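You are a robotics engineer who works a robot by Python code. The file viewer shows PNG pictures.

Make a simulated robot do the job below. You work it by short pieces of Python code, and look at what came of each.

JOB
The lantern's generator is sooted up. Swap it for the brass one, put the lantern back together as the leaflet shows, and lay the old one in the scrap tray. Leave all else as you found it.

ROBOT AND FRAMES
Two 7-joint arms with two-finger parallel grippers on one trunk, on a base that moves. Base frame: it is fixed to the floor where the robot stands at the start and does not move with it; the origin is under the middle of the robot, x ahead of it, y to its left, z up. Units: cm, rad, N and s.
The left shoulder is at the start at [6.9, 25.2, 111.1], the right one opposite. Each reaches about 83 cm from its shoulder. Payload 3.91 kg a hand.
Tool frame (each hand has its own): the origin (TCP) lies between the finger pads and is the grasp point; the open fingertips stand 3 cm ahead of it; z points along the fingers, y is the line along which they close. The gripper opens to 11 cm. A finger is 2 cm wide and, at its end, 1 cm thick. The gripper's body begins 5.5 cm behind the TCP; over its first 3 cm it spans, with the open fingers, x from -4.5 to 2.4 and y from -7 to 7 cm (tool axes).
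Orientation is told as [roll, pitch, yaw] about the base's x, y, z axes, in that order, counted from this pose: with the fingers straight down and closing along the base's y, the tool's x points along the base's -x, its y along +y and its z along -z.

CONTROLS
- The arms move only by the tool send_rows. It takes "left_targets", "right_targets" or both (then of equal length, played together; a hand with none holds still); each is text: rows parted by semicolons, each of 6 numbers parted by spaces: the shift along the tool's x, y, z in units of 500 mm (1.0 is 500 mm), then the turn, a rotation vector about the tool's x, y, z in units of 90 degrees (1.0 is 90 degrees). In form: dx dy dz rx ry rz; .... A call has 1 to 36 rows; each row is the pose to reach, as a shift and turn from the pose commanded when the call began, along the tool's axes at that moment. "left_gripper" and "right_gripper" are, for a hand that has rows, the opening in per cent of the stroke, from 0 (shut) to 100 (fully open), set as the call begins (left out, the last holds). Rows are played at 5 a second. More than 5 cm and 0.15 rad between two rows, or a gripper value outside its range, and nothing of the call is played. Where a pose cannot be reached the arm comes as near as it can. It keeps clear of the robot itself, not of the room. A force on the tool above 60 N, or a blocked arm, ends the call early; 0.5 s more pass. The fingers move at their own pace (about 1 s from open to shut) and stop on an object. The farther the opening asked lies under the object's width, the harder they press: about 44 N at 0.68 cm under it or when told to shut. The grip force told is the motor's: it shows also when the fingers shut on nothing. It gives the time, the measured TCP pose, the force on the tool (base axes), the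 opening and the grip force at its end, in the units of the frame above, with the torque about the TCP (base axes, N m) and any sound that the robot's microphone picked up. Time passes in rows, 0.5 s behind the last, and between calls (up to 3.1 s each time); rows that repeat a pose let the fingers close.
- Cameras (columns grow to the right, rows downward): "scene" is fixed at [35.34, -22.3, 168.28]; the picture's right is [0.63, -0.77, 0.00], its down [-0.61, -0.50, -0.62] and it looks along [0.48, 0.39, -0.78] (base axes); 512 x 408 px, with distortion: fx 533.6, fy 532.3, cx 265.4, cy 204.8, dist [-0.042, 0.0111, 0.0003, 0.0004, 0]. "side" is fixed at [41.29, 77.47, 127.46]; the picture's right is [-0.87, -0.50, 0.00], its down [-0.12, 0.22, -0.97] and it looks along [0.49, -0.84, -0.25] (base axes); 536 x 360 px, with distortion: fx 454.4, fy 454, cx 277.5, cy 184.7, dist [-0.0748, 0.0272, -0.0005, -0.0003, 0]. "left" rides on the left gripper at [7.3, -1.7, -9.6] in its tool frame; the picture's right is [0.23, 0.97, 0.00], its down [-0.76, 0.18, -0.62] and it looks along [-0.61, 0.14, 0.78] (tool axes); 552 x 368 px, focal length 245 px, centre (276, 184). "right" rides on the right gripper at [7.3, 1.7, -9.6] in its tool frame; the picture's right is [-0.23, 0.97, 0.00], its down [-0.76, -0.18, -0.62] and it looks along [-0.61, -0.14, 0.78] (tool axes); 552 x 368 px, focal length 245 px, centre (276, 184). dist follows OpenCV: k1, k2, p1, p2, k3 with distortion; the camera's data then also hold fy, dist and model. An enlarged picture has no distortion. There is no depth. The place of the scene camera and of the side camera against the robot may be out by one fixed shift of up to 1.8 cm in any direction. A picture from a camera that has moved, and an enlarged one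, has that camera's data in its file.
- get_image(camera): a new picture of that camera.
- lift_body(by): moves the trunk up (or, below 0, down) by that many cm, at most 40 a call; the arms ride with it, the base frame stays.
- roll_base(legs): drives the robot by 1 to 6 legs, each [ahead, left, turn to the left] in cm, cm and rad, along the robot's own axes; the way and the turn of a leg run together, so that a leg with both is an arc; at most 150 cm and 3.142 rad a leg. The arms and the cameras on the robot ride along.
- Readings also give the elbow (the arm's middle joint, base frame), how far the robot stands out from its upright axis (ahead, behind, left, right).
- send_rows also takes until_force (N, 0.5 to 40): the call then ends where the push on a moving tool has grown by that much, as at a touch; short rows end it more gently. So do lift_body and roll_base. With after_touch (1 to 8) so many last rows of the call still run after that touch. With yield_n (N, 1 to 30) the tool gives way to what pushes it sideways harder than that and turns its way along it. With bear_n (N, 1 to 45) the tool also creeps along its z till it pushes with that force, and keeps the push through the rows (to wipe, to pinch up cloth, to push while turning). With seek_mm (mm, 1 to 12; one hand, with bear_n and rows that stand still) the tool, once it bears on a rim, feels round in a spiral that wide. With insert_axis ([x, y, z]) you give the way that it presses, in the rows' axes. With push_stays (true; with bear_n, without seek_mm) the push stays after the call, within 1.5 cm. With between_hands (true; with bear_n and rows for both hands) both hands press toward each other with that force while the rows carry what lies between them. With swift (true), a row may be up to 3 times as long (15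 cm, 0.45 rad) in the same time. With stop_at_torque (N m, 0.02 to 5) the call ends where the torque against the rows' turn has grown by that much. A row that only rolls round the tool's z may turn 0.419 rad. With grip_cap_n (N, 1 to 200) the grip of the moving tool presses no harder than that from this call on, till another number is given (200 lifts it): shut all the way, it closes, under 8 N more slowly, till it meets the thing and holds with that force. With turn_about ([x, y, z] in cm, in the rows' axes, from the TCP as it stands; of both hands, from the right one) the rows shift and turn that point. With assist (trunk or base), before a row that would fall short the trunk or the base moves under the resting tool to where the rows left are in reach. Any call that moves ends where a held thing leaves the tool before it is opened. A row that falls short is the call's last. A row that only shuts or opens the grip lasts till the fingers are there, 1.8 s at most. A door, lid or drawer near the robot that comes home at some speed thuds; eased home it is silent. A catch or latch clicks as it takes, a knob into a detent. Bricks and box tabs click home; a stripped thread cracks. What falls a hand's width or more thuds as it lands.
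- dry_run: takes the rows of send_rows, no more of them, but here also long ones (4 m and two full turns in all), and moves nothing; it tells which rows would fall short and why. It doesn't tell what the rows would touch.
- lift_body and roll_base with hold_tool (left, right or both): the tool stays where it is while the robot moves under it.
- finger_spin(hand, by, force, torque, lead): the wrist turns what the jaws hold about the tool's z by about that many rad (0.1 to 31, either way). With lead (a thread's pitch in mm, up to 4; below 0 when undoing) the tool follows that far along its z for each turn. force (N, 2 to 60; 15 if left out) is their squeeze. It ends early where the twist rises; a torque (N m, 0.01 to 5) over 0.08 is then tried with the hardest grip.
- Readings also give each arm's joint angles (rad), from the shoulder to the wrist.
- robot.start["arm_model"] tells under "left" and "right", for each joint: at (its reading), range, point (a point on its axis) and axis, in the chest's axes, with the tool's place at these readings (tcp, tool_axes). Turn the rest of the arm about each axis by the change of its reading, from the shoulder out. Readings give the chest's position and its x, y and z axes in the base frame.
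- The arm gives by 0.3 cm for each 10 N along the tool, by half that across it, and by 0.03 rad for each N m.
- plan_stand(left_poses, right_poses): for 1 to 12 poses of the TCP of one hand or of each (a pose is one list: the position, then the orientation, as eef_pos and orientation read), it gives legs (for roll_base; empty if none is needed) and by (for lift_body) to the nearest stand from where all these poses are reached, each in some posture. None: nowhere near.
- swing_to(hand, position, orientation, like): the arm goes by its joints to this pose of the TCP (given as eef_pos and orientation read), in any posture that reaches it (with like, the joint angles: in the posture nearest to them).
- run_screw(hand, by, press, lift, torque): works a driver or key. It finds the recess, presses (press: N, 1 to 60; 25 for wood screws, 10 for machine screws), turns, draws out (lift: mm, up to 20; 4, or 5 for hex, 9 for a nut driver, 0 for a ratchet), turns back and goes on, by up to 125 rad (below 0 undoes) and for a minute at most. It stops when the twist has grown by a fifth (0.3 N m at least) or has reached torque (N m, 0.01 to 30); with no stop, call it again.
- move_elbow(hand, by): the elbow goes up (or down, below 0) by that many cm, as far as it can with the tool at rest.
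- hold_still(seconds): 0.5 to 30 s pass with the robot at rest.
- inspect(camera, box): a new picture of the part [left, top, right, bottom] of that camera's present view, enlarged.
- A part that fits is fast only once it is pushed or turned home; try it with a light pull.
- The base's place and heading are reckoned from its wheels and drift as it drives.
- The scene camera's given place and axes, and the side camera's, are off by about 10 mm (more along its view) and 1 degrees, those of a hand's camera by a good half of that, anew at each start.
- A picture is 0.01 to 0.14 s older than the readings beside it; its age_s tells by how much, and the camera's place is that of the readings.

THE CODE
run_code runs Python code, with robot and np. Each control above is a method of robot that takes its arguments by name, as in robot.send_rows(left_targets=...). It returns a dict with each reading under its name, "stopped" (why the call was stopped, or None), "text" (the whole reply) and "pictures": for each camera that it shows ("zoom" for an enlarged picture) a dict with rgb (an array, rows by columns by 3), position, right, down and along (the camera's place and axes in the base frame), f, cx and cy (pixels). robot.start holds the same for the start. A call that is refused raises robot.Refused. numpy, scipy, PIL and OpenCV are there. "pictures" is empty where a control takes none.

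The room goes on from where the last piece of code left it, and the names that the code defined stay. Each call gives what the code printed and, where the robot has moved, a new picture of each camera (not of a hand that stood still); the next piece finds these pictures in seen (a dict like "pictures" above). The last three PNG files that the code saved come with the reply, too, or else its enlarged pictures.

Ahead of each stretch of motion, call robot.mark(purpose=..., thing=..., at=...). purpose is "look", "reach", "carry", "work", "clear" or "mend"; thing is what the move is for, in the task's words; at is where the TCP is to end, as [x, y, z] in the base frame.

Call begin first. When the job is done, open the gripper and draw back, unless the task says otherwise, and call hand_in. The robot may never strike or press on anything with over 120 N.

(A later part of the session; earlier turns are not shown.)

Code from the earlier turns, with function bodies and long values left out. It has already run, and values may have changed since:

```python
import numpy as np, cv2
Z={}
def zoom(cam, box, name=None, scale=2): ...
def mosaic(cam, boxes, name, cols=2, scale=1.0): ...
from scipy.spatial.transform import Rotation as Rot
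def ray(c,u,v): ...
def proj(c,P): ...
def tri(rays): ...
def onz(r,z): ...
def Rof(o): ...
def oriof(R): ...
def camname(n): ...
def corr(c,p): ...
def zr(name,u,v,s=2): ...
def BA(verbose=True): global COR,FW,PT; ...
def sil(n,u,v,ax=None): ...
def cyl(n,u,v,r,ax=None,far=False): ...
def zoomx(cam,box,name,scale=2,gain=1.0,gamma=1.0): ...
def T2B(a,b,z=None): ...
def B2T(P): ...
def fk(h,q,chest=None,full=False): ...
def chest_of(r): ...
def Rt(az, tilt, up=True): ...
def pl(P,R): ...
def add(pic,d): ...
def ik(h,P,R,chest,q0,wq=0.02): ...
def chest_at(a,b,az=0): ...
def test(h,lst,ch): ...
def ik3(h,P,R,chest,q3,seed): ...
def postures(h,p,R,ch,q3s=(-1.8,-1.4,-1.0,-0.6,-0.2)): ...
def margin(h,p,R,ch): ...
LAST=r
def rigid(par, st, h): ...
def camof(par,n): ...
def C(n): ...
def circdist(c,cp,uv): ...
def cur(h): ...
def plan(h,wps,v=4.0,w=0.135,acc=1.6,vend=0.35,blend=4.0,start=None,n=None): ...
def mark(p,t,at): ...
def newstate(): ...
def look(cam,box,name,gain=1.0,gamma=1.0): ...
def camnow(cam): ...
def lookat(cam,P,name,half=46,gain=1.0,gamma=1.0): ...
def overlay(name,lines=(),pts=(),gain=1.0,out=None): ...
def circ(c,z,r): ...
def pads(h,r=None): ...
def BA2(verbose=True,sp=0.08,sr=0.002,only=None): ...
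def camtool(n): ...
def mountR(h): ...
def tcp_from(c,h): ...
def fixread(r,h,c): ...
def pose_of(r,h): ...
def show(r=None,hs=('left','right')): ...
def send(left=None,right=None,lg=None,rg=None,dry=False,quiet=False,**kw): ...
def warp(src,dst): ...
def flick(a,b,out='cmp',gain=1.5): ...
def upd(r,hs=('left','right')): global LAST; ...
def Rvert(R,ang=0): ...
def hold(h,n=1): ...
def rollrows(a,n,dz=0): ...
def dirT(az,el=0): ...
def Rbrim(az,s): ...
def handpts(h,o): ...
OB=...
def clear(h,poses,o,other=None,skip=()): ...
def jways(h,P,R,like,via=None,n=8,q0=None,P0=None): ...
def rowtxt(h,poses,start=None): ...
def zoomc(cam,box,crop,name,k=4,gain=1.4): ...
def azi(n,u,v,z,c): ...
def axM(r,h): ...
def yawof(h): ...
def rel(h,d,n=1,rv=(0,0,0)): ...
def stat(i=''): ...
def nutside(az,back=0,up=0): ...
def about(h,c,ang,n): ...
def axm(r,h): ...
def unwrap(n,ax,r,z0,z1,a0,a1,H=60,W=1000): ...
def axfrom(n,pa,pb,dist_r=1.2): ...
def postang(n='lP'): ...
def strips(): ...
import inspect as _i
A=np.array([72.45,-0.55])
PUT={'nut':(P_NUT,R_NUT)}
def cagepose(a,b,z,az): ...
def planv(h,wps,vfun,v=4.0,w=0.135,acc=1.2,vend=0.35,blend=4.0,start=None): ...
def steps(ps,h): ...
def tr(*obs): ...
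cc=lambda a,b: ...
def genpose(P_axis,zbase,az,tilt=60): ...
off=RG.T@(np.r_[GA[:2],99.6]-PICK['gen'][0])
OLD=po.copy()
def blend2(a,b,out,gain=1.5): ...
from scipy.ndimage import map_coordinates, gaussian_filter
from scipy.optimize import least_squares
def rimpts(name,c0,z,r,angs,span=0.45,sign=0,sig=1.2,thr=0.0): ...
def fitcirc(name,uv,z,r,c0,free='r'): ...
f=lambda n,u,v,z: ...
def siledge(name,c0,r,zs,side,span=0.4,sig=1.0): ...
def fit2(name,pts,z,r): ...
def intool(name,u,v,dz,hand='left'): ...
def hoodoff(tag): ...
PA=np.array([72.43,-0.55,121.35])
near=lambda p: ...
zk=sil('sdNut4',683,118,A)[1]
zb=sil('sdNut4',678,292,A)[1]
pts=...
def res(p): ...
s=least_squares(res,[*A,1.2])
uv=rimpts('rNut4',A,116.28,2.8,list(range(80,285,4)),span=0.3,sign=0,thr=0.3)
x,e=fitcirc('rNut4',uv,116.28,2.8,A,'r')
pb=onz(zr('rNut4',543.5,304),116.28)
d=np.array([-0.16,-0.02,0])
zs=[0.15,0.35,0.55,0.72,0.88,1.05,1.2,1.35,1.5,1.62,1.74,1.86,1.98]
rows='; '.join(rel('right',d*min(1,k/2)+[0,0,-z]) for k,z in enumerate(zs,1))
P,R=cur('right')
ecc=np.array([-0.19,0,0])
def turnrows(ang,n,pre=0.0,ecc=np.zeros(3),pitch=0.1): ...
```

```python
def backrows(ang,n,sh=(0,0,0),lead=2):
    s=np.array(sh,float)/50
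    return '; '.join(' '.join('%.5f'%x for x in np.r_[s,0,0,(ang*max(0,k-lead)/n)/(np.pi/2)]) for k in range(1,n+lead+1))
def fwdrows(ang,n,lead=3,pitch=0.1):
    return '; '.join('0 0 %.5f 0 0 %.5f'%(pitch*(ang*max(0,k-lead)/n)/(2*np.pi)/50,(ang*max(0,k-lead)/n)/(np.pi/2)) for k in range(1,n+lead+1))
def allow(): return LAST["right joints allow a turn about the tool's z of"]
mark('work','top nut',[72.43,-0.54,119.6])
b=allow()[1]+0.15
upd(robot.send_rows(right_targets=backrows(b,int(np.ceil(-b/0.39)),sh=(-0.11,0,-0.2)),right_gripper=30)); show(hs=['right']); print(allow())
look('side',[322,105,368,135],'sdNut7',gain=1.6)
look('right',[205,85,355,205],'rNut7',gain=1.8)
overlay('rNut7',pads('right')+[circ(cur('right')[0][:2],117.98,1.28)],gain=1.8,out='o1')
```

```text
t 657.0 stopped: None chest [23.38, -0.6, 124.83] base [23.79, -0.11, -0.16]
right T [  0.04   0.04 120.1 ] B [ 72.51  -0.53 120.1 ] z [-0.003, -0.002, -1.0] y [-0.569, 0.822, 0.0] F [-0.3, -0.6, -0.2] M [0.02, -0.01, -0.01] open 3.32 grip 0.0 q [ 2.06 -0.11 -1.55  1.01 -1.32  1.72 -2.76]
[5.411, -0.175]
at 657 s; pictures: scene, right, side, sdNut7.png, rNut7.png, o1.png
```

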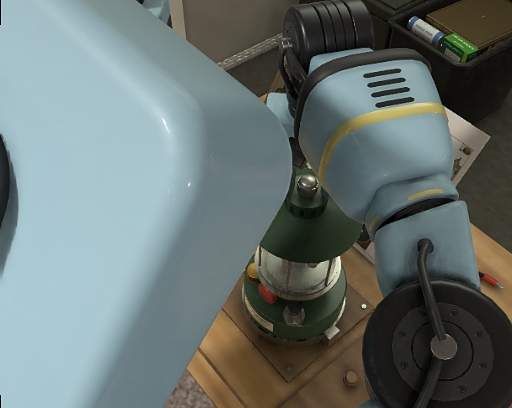

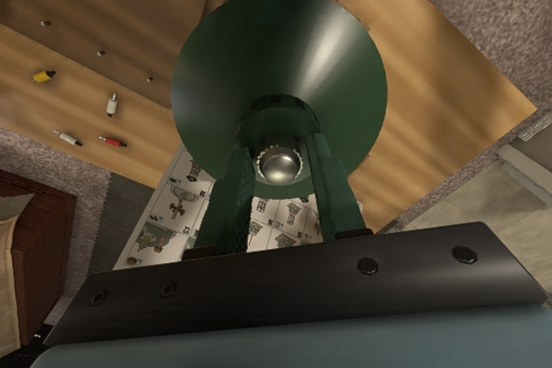

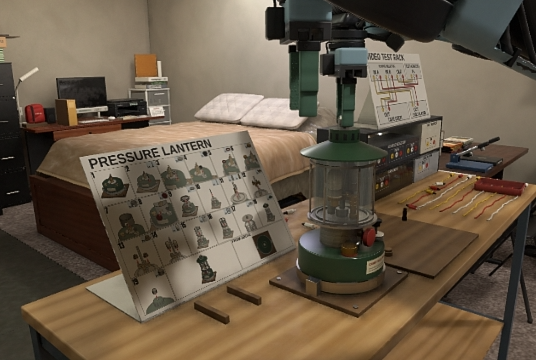

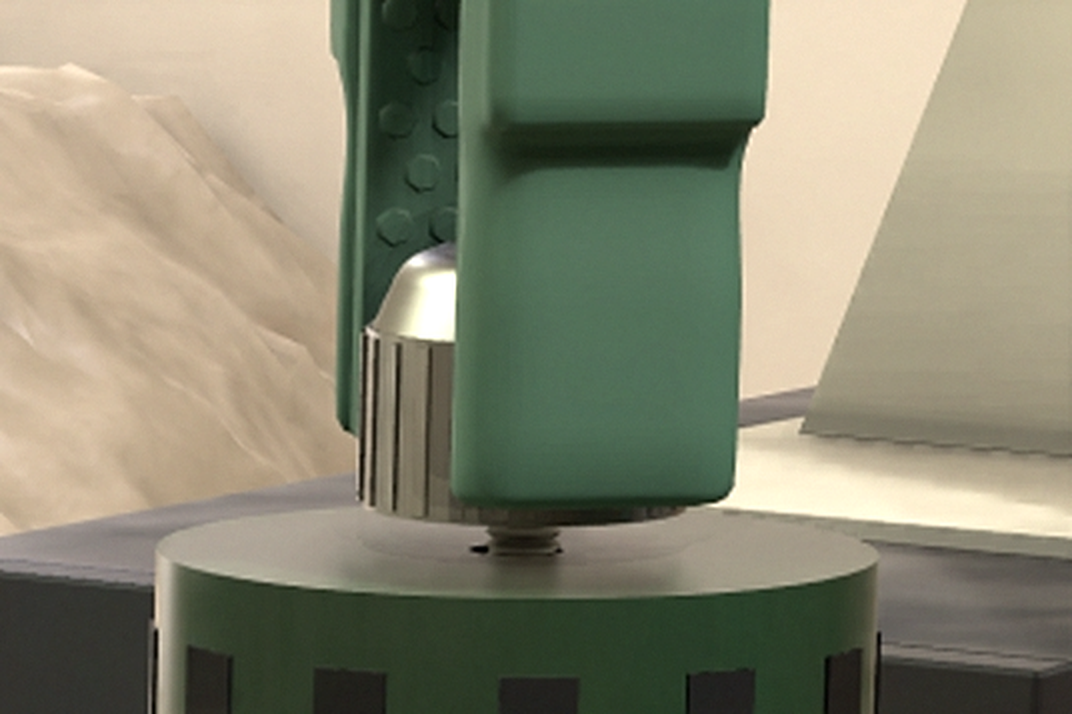

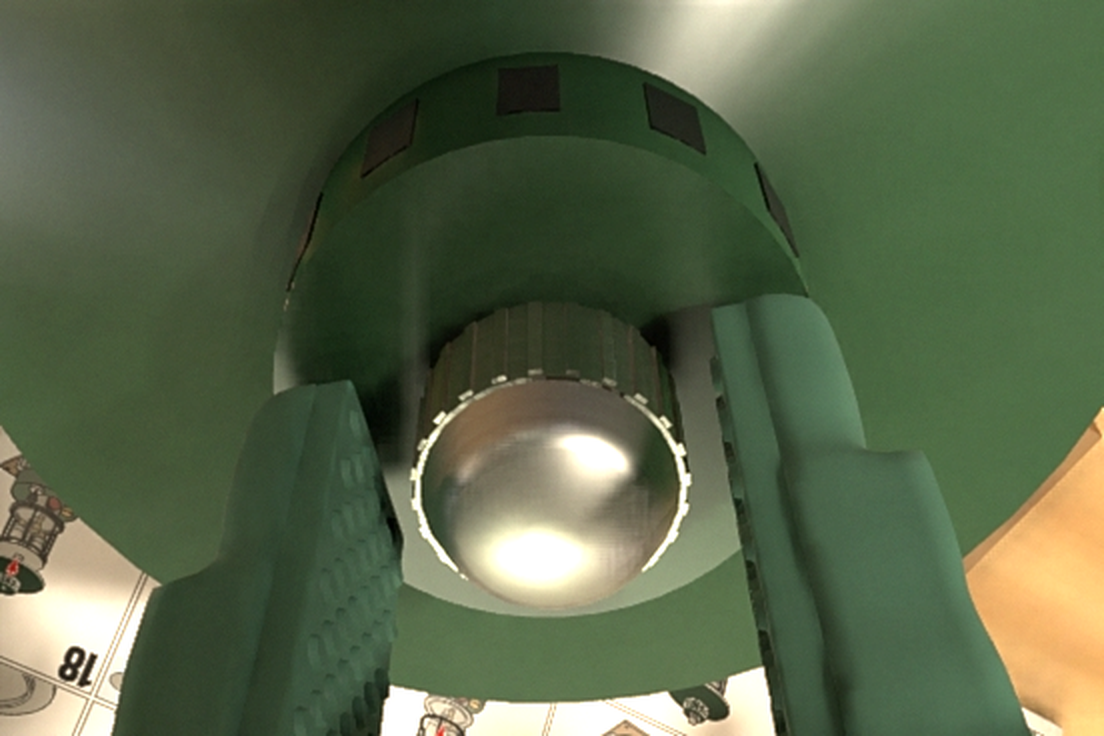

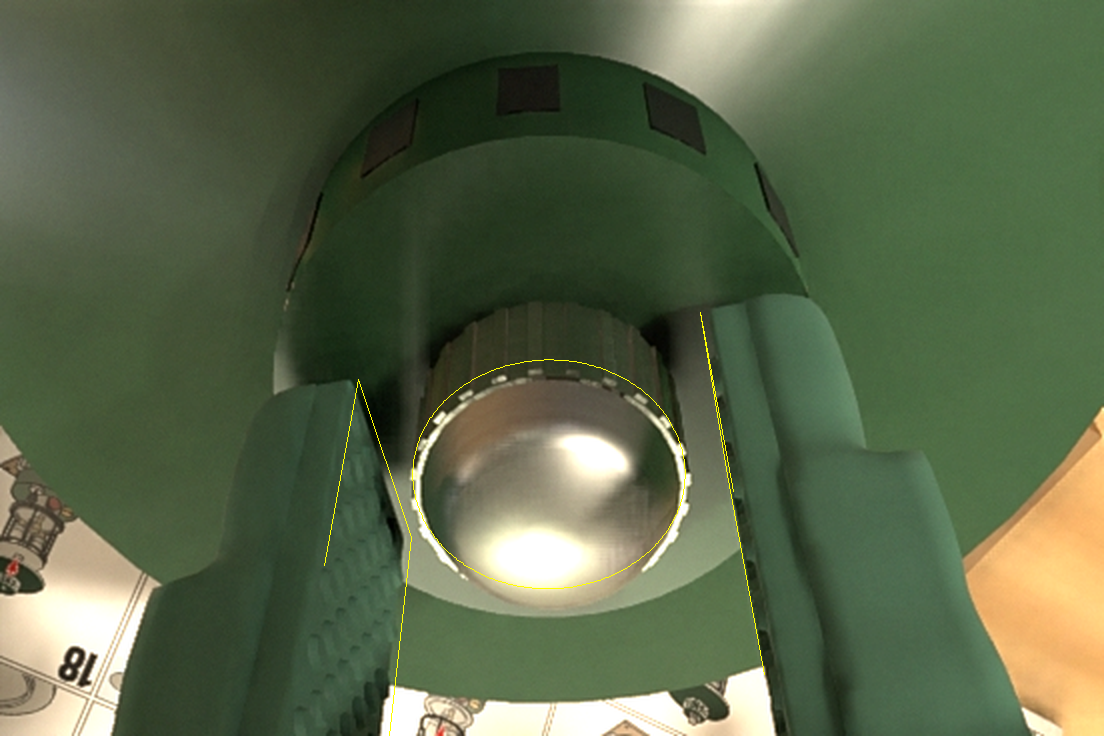

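```python
def fwdrows(ang,n,lead=3,pitch=0.1,sh=(0,0,0)):
    s=np.array(sh,float)
    return '; '.join(' '.join('%.5f'%x for x in np.r_[(s+[0,0,pitch*(ang*max(0,k-lead)/n)/(2*np.pi)])/50,0,0,(ang*max(0,k-lead)/n)/(np.pi/2)]) for k in range(1,n+lead+1))
def nutgap(tag):
    look('side',[322,105,368,135],tag,gain=1.6)
a=min(allow()[0]-0.1,5.3)
upd(robot.send_rows(right_targets=fwdrows(a,16,sh=(-0.04,0,0)),right_gripper=0,grip_cap_n=22,stop_at_torque=0.15)); show(hs=['right']); print(allow())
nutgap('sdNut8'); blend2('sdNut7','sdNut8','c1',1.5)
look('right',[205,85,355,205],'rNut8',gain=1.8)
```

```text
t 661.7 stopped: None chest [23.34, -0.61, 124.81] base [23.78, -0.1, -0.16]
right T [ -0.08   0.03 119.82] B [ 72.39  -0.53 119.82] z [-0.0, 0.0, -1.0] y [-1.0, -0.015, 0.0] F [-2.6, -1.3, 2.5] M [-0.03, -0.02, 0.04] open 2.29 grip 20.1 q [ 2.35 -0.19 -2.09  1.01 -0.75  1.43  2.38]
[0.0, -5.411]
at 662 s; pictures: scene, right, side, sdNut8.png, c1.png, rNut8.png
```

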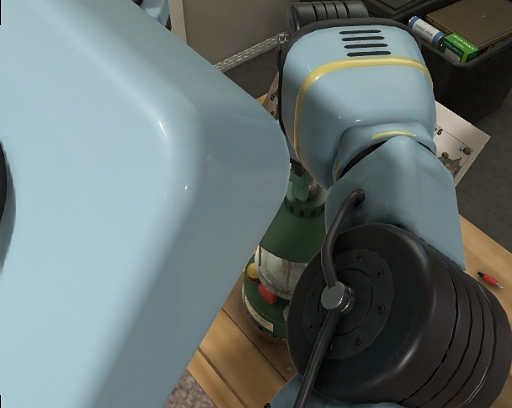

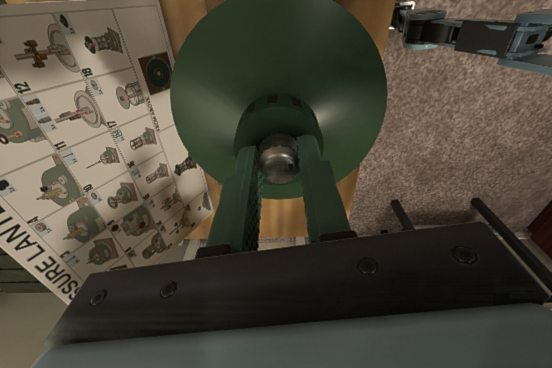

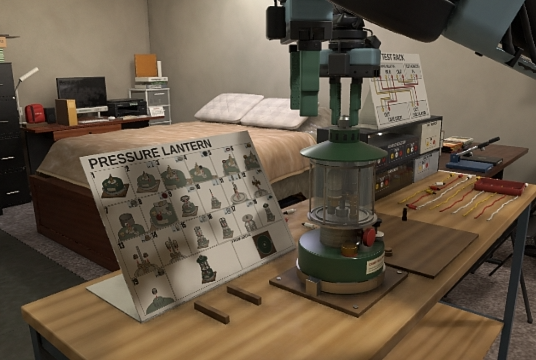

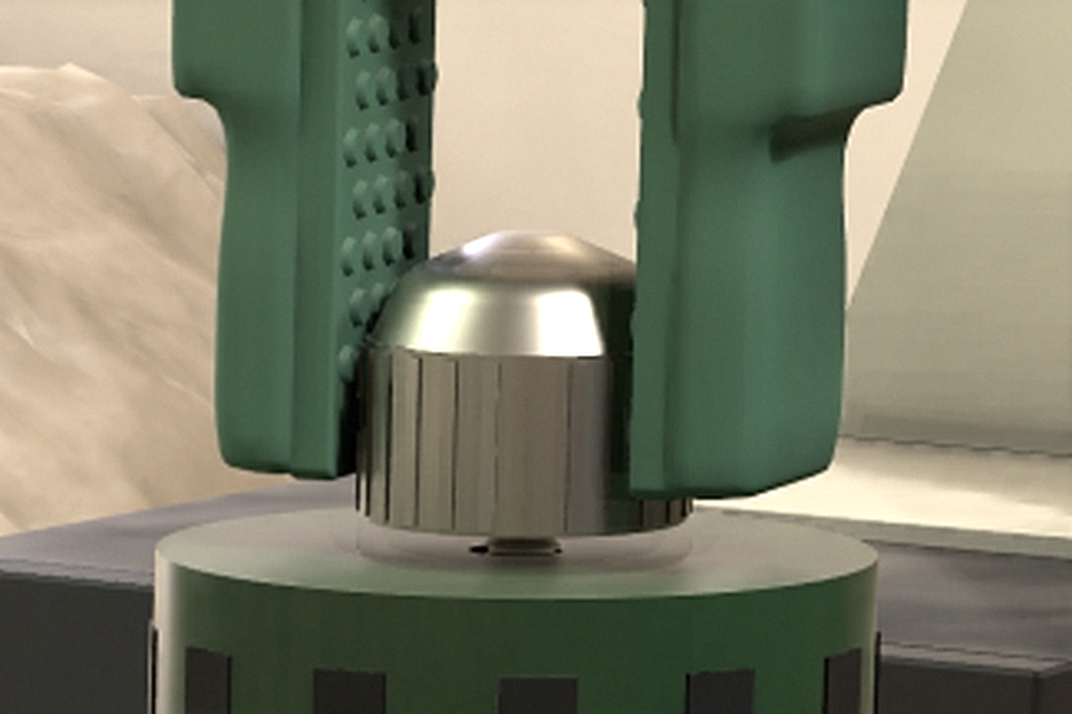

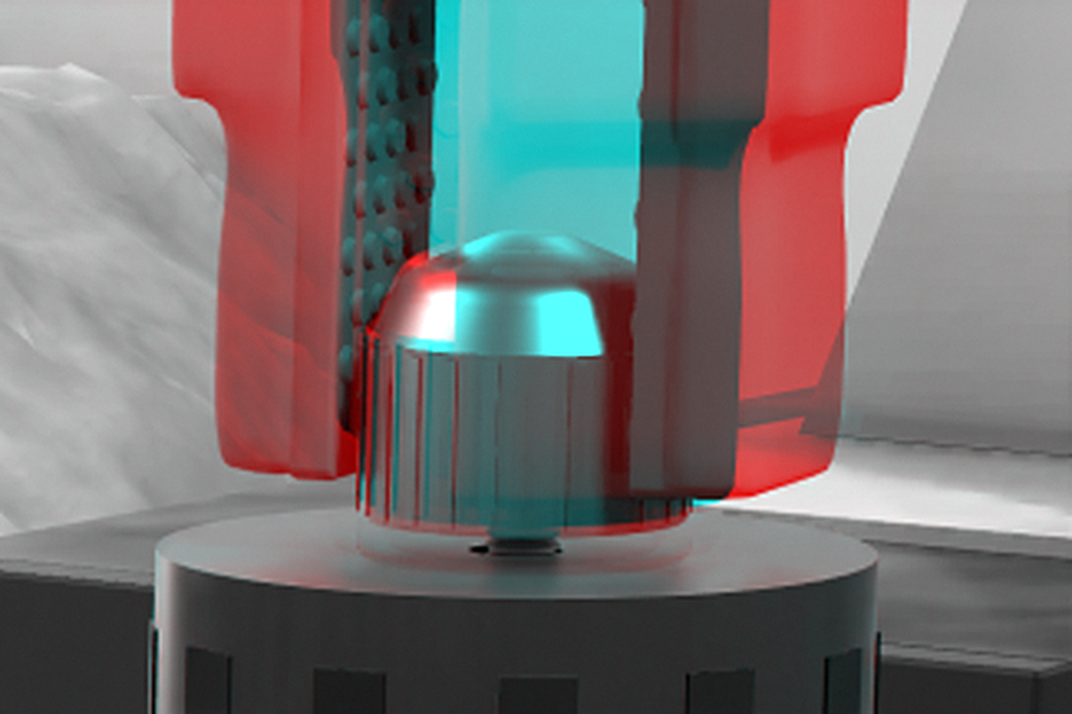

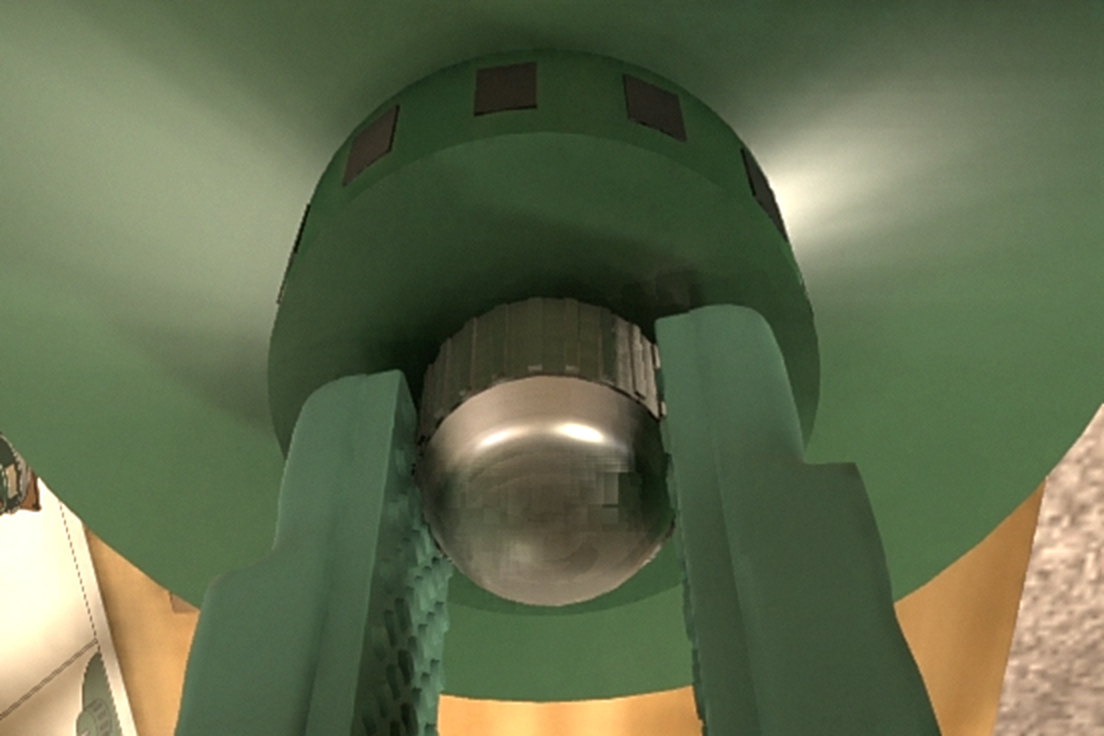

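```python
def stroke(a=5.2,tq=0.15,cap=22):
    F=np.array(LAST['right_contact_force']); R=cur('right')[1]
    sh=R.T@np.clip(F*[0.008,0.008,0.02],-0.06,0.06)
    b=allow()[1]+0.17
    upd(robot.send_rows(right_targets=backrows(b,int(np.ceil(-b/0.39)),sh=sh),right_gripper=30))
    if LAST['stopped']: show(hs=['right']); return False
    a=min(allow()[0]-0.12,a)
    upd(robot.send_rows(right_targets=fwdrows(a,16),right_gripper=0,grip_cap_n=cap,stop_at_torque=tq)); show(hs=['right']); print('   turned',a,allow())
    return not LAST['stopped'] and np.linalg.norm(LAST['right_contact_force'])<9
for i in range(3):
    if not stroke(): break
nutgap('sdNut9'); blend2('sdNut8','sdNut9','c1',1.5)
look('right',[205,85,355,205],'rNut9',gain=1.8)
```

```text
t 671.2 stopped: None chest [23.25, -0.61, 125.04] base [23.78, -0.1, -0.16]
right T [  0.04  -0.16 119.82] B [ 72.47  -0.73 119.82] z [0.003, 0.001, -1.0] y [-0.999, -0.052, -0.003] F [-0.5, -0.5, 0.8] M [0.02, 0.01, 0.02] open 2.4 grip 19.6 q [ 2.33 -0.18 -2.06  1.02 -0.78  1.44  2.35]
   turned 5.2 [0.349, -5.411]
t 679.8 stopped: None chest [23.59, -0.55, 124.75] base [23.78, -0.1, -0.16]
right T [ -0.16   0.03 119.79] B [ 72.31  -0.52 119.79] z [0.0, 0.002, -1.0] y [-0.995, -0.099, -0.001] F [0.2, -1.1, 0.1] M [0.0, 0.02, 0.03] open 2.3 grip 19.0 q [ 2.33 -0.17 -2.03  1.03 -0.81  1.45  2.32]
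   turned 5.2 [0.524, -5.411]
t 688.8 stopped: None chest [23.69, -0.64, 124.64] base [23.79, -0.11, -0.16]
right T [ -0.19  -0.08 119.69] B [ 72.26  -0.62 119.69] z [-0.003, -0.002, -1.0] y [-0.99, -0.138, 0.003] F [-0.8, 0.6, 0.3] M [0.03, -0.03, 0.02] open 2.43 grip 19.1 q [ 2.33 -0.17 -2.02  1.02 -0.83  1.46  2.29]
   turned 5.2 [0.698, -5.411]
at 689 s; pictures: scene, right, side, sdNut9.png, c1.png, rNut9.png
```

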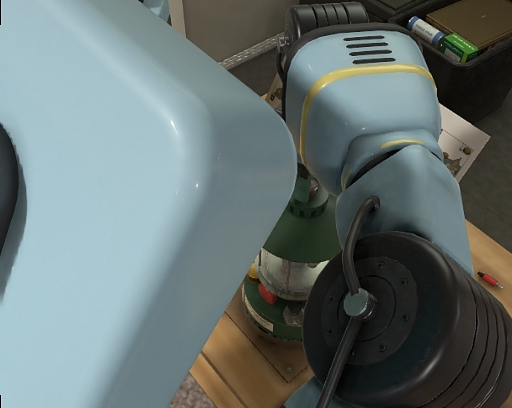

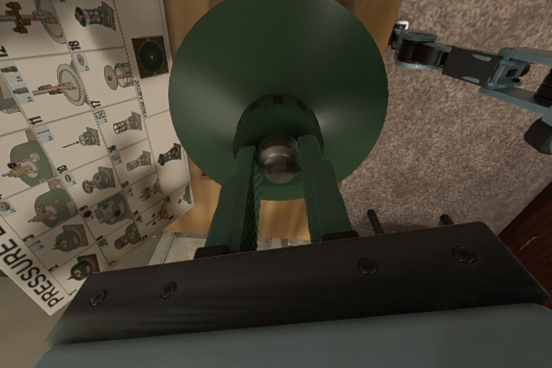

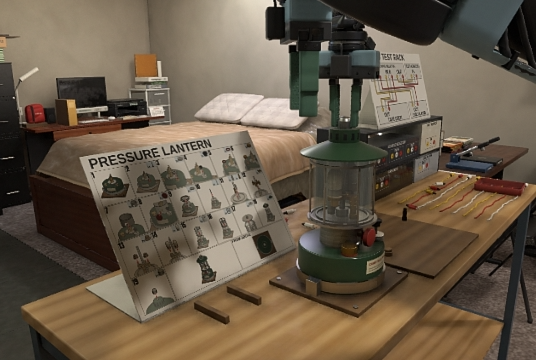

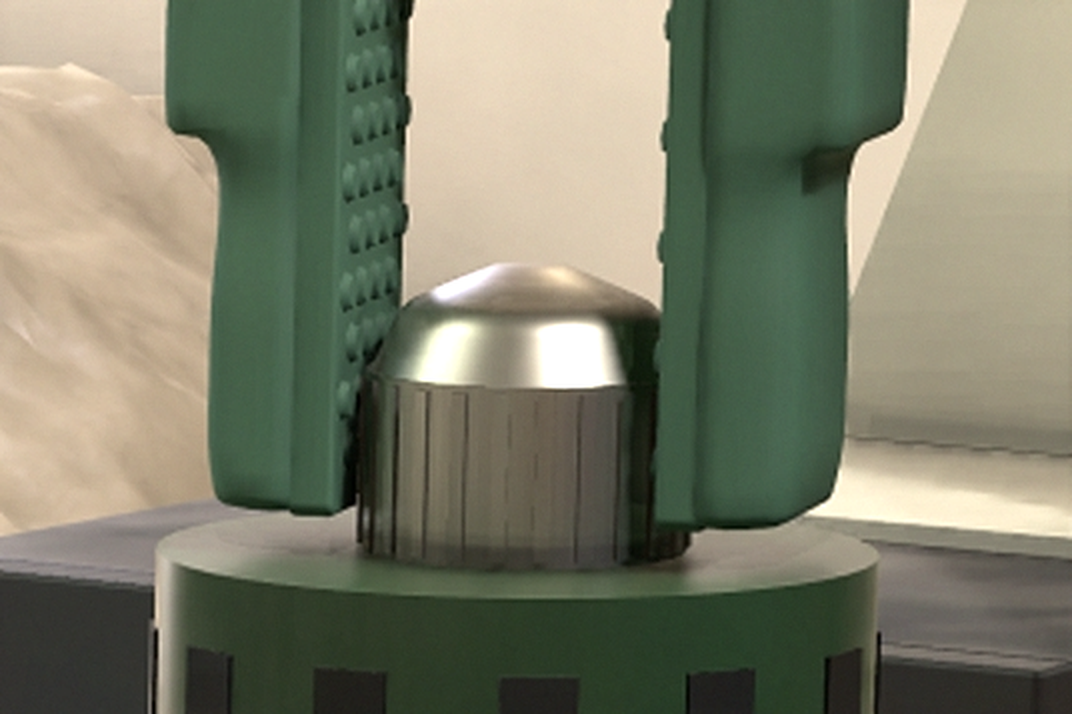

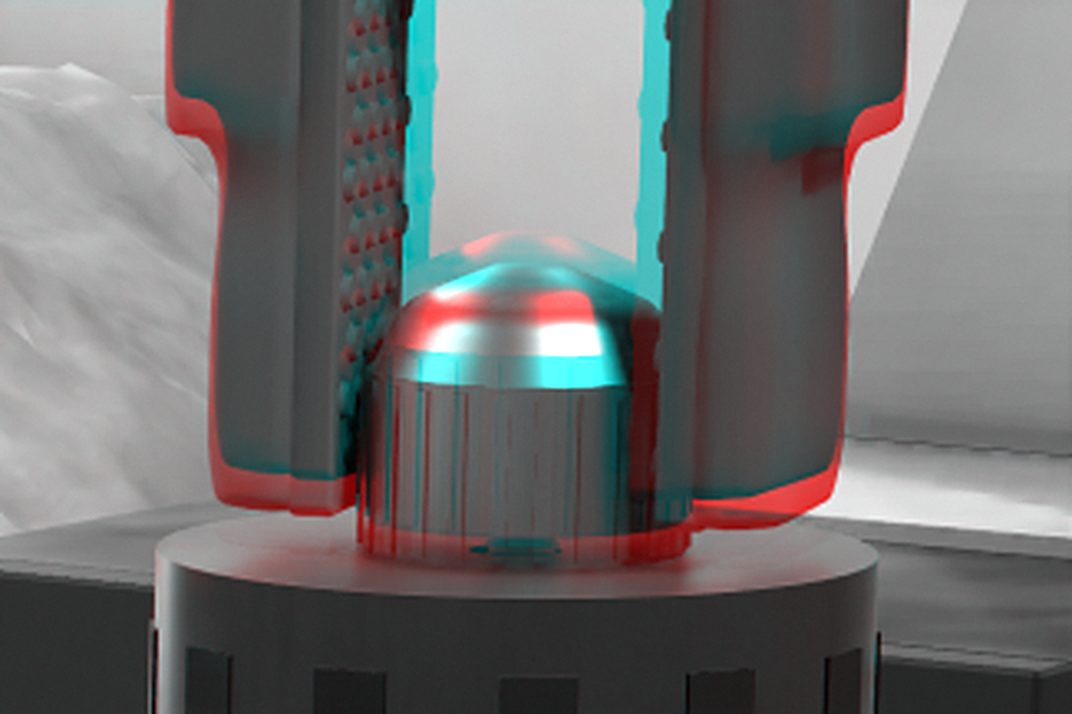

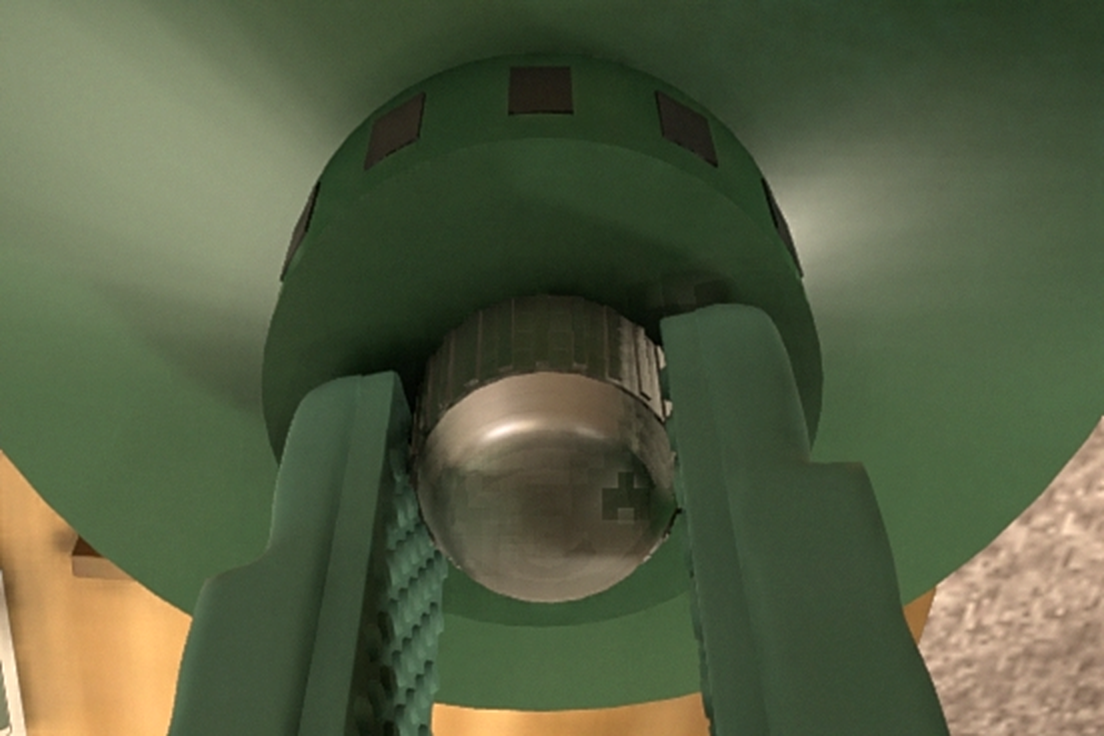

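```python
F=np.array(LAST['right_contact_force']); R=cur('right')[1]
sh=R.T@np.clip(F*[0.008,0.008,0.02],-0.06,0.06)
b=-4.6
upd(robot.send_rows(right_targets=backrows(b,12,sh=sh),right_gripper=30)); show(hs=['right']); print(allow())
q70=LAST['right_joint angles'][6]; R0_=cur('right')[1]
angs=[0,0,0]+list(np.arange(1,7)*0.25)+list(1.5+np.arange(1,28)*0.1)
rows='; '.join('0 0 %.5f 0 0 %.5f'%(0.1*a/(2*np.pi)/50,a/(np.pi/2)) for a in angs)
upd(robot.send_rows(right_targets=rows,right_gripper=0,grip_cap_n=44,stop_at_torque=0.30)); show(hs=['right'])
print('turned',Rot.from_matrix(R0_.T@cur('right')[1]).as_rotvec()); print([l for l in LAST['text'].split('\n') if 'sound' in l.lower() or 'crack' in l.lower()])
nutgap('sdNut10'); blend2('sdNut9','sdNut10','c1',1.5)
look('side',[299,91,391,153],'sdN10',gain=1.4); blend2('sdN1','sdN10','c2',1.5)
```

```text
t 692.4 stopped: None chest [23.34, -0.55, 125.09] base [23.78, -0.11, -0.16]
right T [  0.06   0.17 119.63] B [ 72.54  -0.41 119.63] z [0.001, -0.004, -1.0] y [-0.027, 1.0, -0.004] F [0.1, -0.8, 1.0] M [0.03, 0.02, -0.04] open 3.31 grip 0.1 q [ 2.04 -0.12 -1.55  1.01 -1.33  1.71 -2.18]
[5.236, -0.698]
t 699.8 stopped: stopped in row 18 (right hand): the torque grew by the amount asked; the commanded pose is now the measured one chest [23.47, -0.51, 124.91] base [23.78, -0.1, -0.16]
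right T [  0.06  -0.13 119.53] B [ 72.49  -0.71 119.53] z [-0.004, -0.003, -1.0] y [0.735, -0.678, -0.001] F [0.4, 0.6, 0.7] M [-0.02, -0.02, -0.1] open 2.39 grip 43.9 q [ 2.16 -0.12 -1.75  1.01 -1.12  1.6   0.12]
['stopped in row 18 (right hand): the torque grew by the amount asked; the commanded pose is now the measured one']
turned [0.01 0.   2.34]
[]
at 700 s; pictures: scene, right, side, c1.png, sdN10.png, c2.png
```

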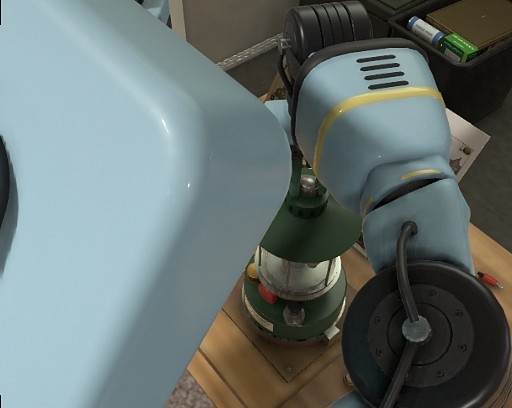

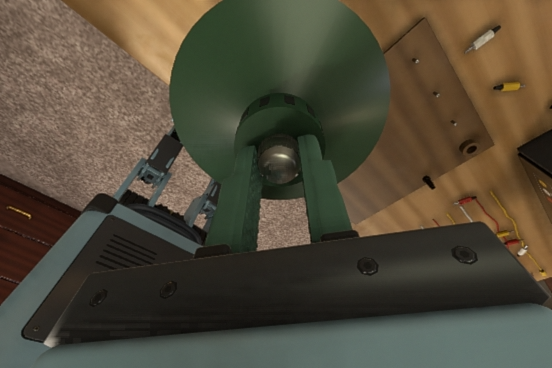

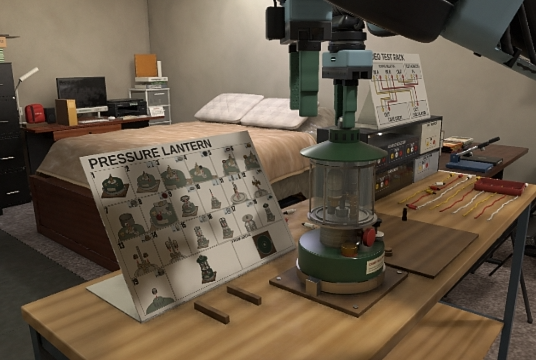

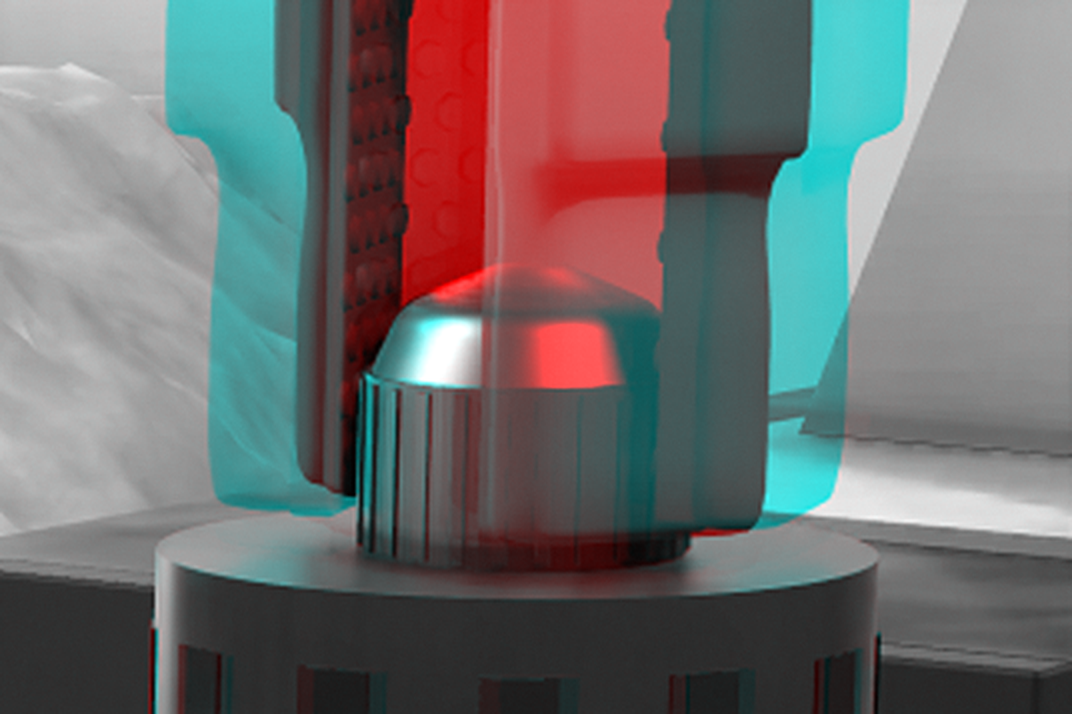

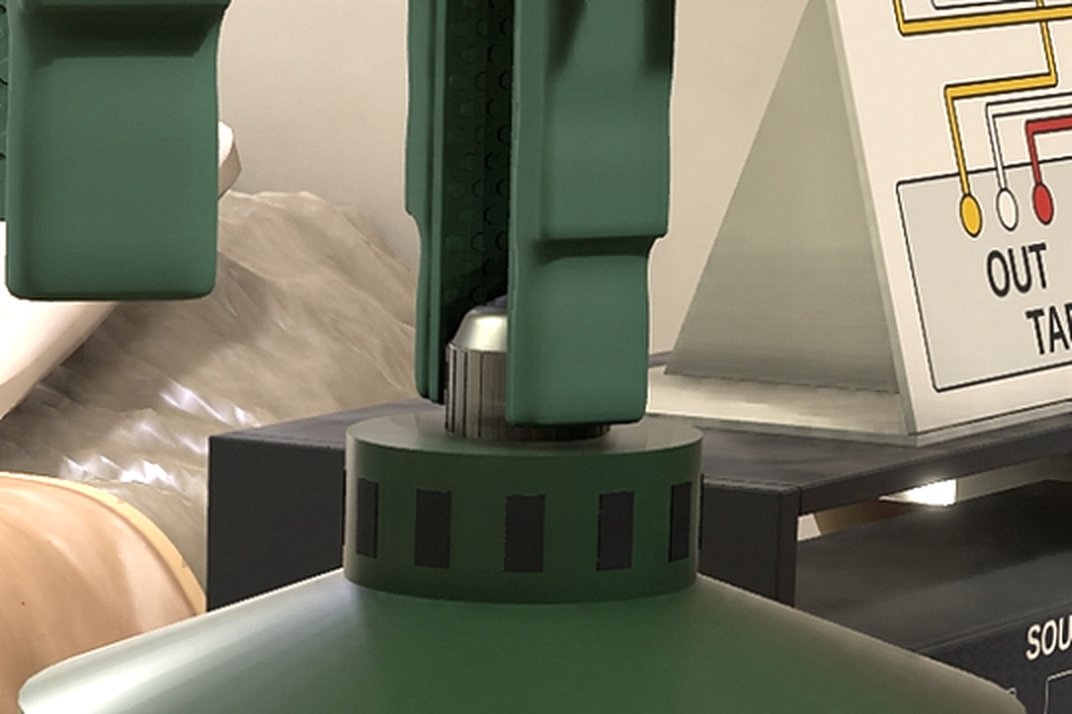

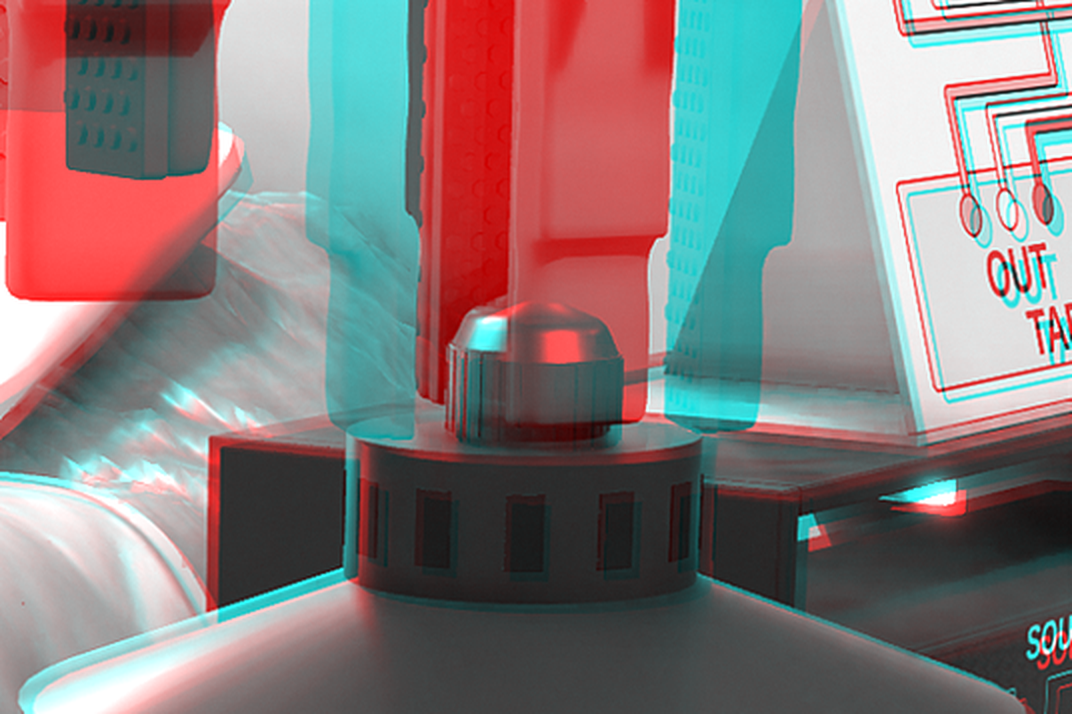

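```python
flick('sdN1','sdN10','cmp',1.5)
Aw=warp('sdN1','sdN10').astype(float).mean(2); B=Z['sdN10']['rgb'].astype(float).mean(2)
def edge(img,x0,x1,y0,y1):
    p=img[y0:y1,x0:x1].mean(1); g=np.abs(np.gradient(gaussian_filter(p,0.7))); k=np.argmax(g); w=g[max(k-2,0):k+3]; return y0+(np.arange(max(k-2,0),max(k-2,0)+len(w))*w).sum()/w.sum()
for nm,bx in [('knurl top',(238,250,170,182)),('crown front',(190,215,218,232)),('rack top',(112,130,210,224))]:
    print(nm,round(edge(Aw,*bx),2),round(edge(B,*bx),2))
print(Aw.shape)
```

```text
knurl top 174.26 174.74
crown front 223.17 223.35
rack top 219.03 219.11
(357, 536)
at 700 s; pictures: cmp.png
```

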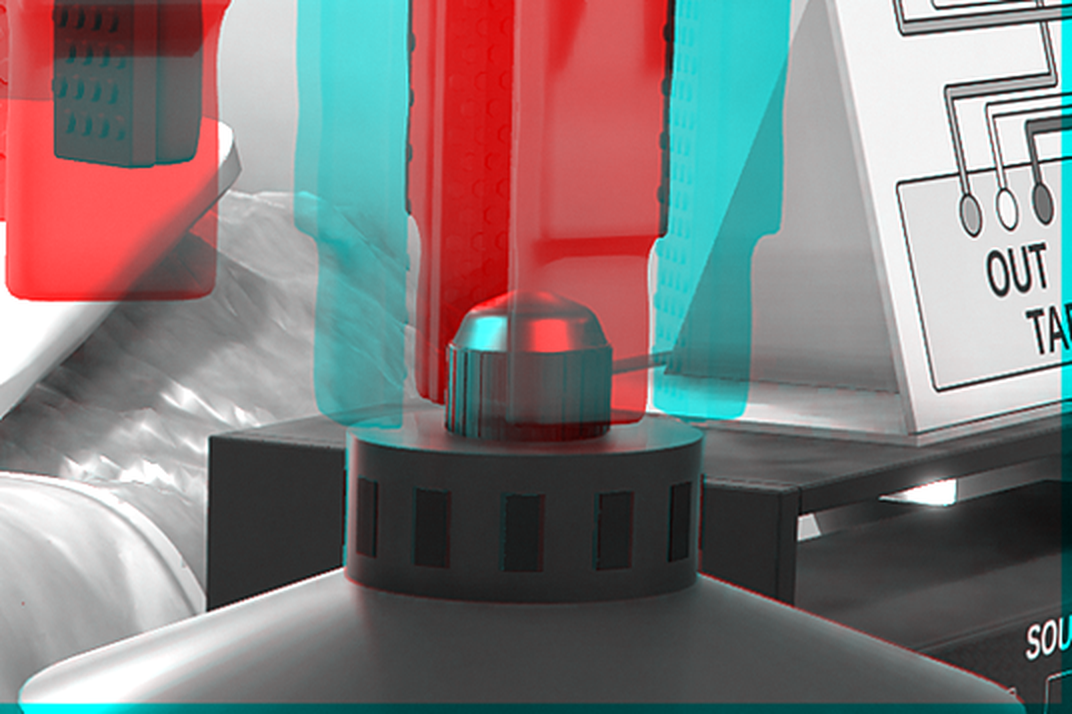

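```python
import inspect as _i
print(OB)
print(OLD, off, PUT['gen'])
show()
```

```text
{'plate': (0, 0, 6.6, 99.1, 99.6), 'tank': (0, 0, 8.6, 86, 96), 'knob': (-6, 0, 2, 95, 99), 'pump': (-3.8, -4.9, 1.3, 95, 99.3), 'post': (0, 0, 0.6, 99, 117.4), 'peg': (-2.3, -16, 1.2, 86.6, 88.5), 'ring': (0, 0, 5.05, 99.6, 100.1), 'fuel': (-4, 5.3, 1.6, 95, 97.5), 'mantleL': (0, 2.8, 1.5, 104, 109.4), 'mantleR': (0, -2.8, 1.5, 104, 109.4), 'sockN': (-2.43, 0, 0.78, 99.6, 104), 'foot': (0, 0, 1.2, 99.6, 101.1), 'air': (2.4, 0, 0.7, 99.6, 103.1), 'stub': (-2.42, 0, 0.33, 99.6, 101.2), 'old': (np.float64(4.622722511959043), np.float64(-40.0059568388695), 0.6, 86.6, 90.15), 'gen': (-2.42, 0, 0.6, 100.5, 103.1), 'sockF': (2.4, 0, 0.78, 99.6, 104), 'globe': (0, 0, 5.45, 99.6, 111.4), 'cage': (0, 0, 6.1, 99.5, 110.5), 'shield': (0, 0, 6.0, 111.4, 111.7), 'boss': (0, 0, 1.1, 111.7, 112.85), 'hood': (0, 0, 8, 111.6, 113.0), 'crown': (0, 0, 2.8, 113, 116.3)}
[ 70.64 -40.8   90.16] [-1.97 -0.05  3.35] (array([ 68.88, -41.1 ,  90.14]), array([[ 0.49,  0.18,  0.85],
       [ 0.1 , -0.98,  0.15],
       [ 0.86,  0.01, -0.5 ]]))
t 699.8 stopped: stopped in row 18 (right hand): the torque grew by the amount asked; the commanded pose is now the measured one chest [23.47, -0.51, 124.91] base [23.78, -0.1, -0.16]
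left T [ -8.95  24.8  124.6 ] B [ 67.58  25.34 124.6 ] z [0.005, 0.001, -1.0] y [-0.585, 0.811, -0.002] F [-0.6, -0.5, -0.4] M [-0.03, -0.01, 0.02] open 7.69 grip 0.0 q [ 2.36  1.07 -1.72  1.88 -1.19  1.83 -1.51]
right T [  0.06  -0.13 119.53] B [ 72.49  -0.71 119.53] z [-0.004, -0.003, -1.0] y [0.735, -0.678, -0.001] F [0.4, 0.6, 0.7] M [-0.02, -0.02, -0.1] open 2.39 grip 43.9 q [ 2.16 -0.12 -1.75  1.01 -1.12  1.6   0.12]
['stopped in row 18 (right hand): the torque grew by the amount asked; the commanded pose is now the measured one']
at 700 s; pictures: none, as the robot has not moved
```

```python
from PIL import Image
for c in ['scene','side','right']:
    r=robot.get_image(camera=c)
    p=r['pictures'][c]
    im=Image.fromarray(p['rgb']); im=im.resize((im.width*2,im.height*2),Image.LANCZOS); im.save(f'{c}_now.png')
    print(c,{k:(np.round(v,2) if k!='rgb' else v.shape) for k,v in p.items() if k in('position','along','f','rgb')})
```

```text
scene {'position': array([ 35.34, -22.3 , 168.28]), 'along': array([ 0.48,  0.39, -0.78]), 'f': np.float64(533.6), 'rgb': (408, 512, 3)}
side {'position': array([ 41.29,  77.47, 127.46]), 'along': array([ 0.49, -0.84, -0.25]), 'f': np.float64(454.4), 'rgb': (360, 536, 3)}
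right {'position': array([ 78.75,   3.55, 129.06]), 'along': array([-0.52, -0.35, -0.78]), 'f': np.float64(245.4), 'rgb': (368, 552, 3)}
at 700 s; pictures: scene_now.png, side_now.png, right_now.png
```

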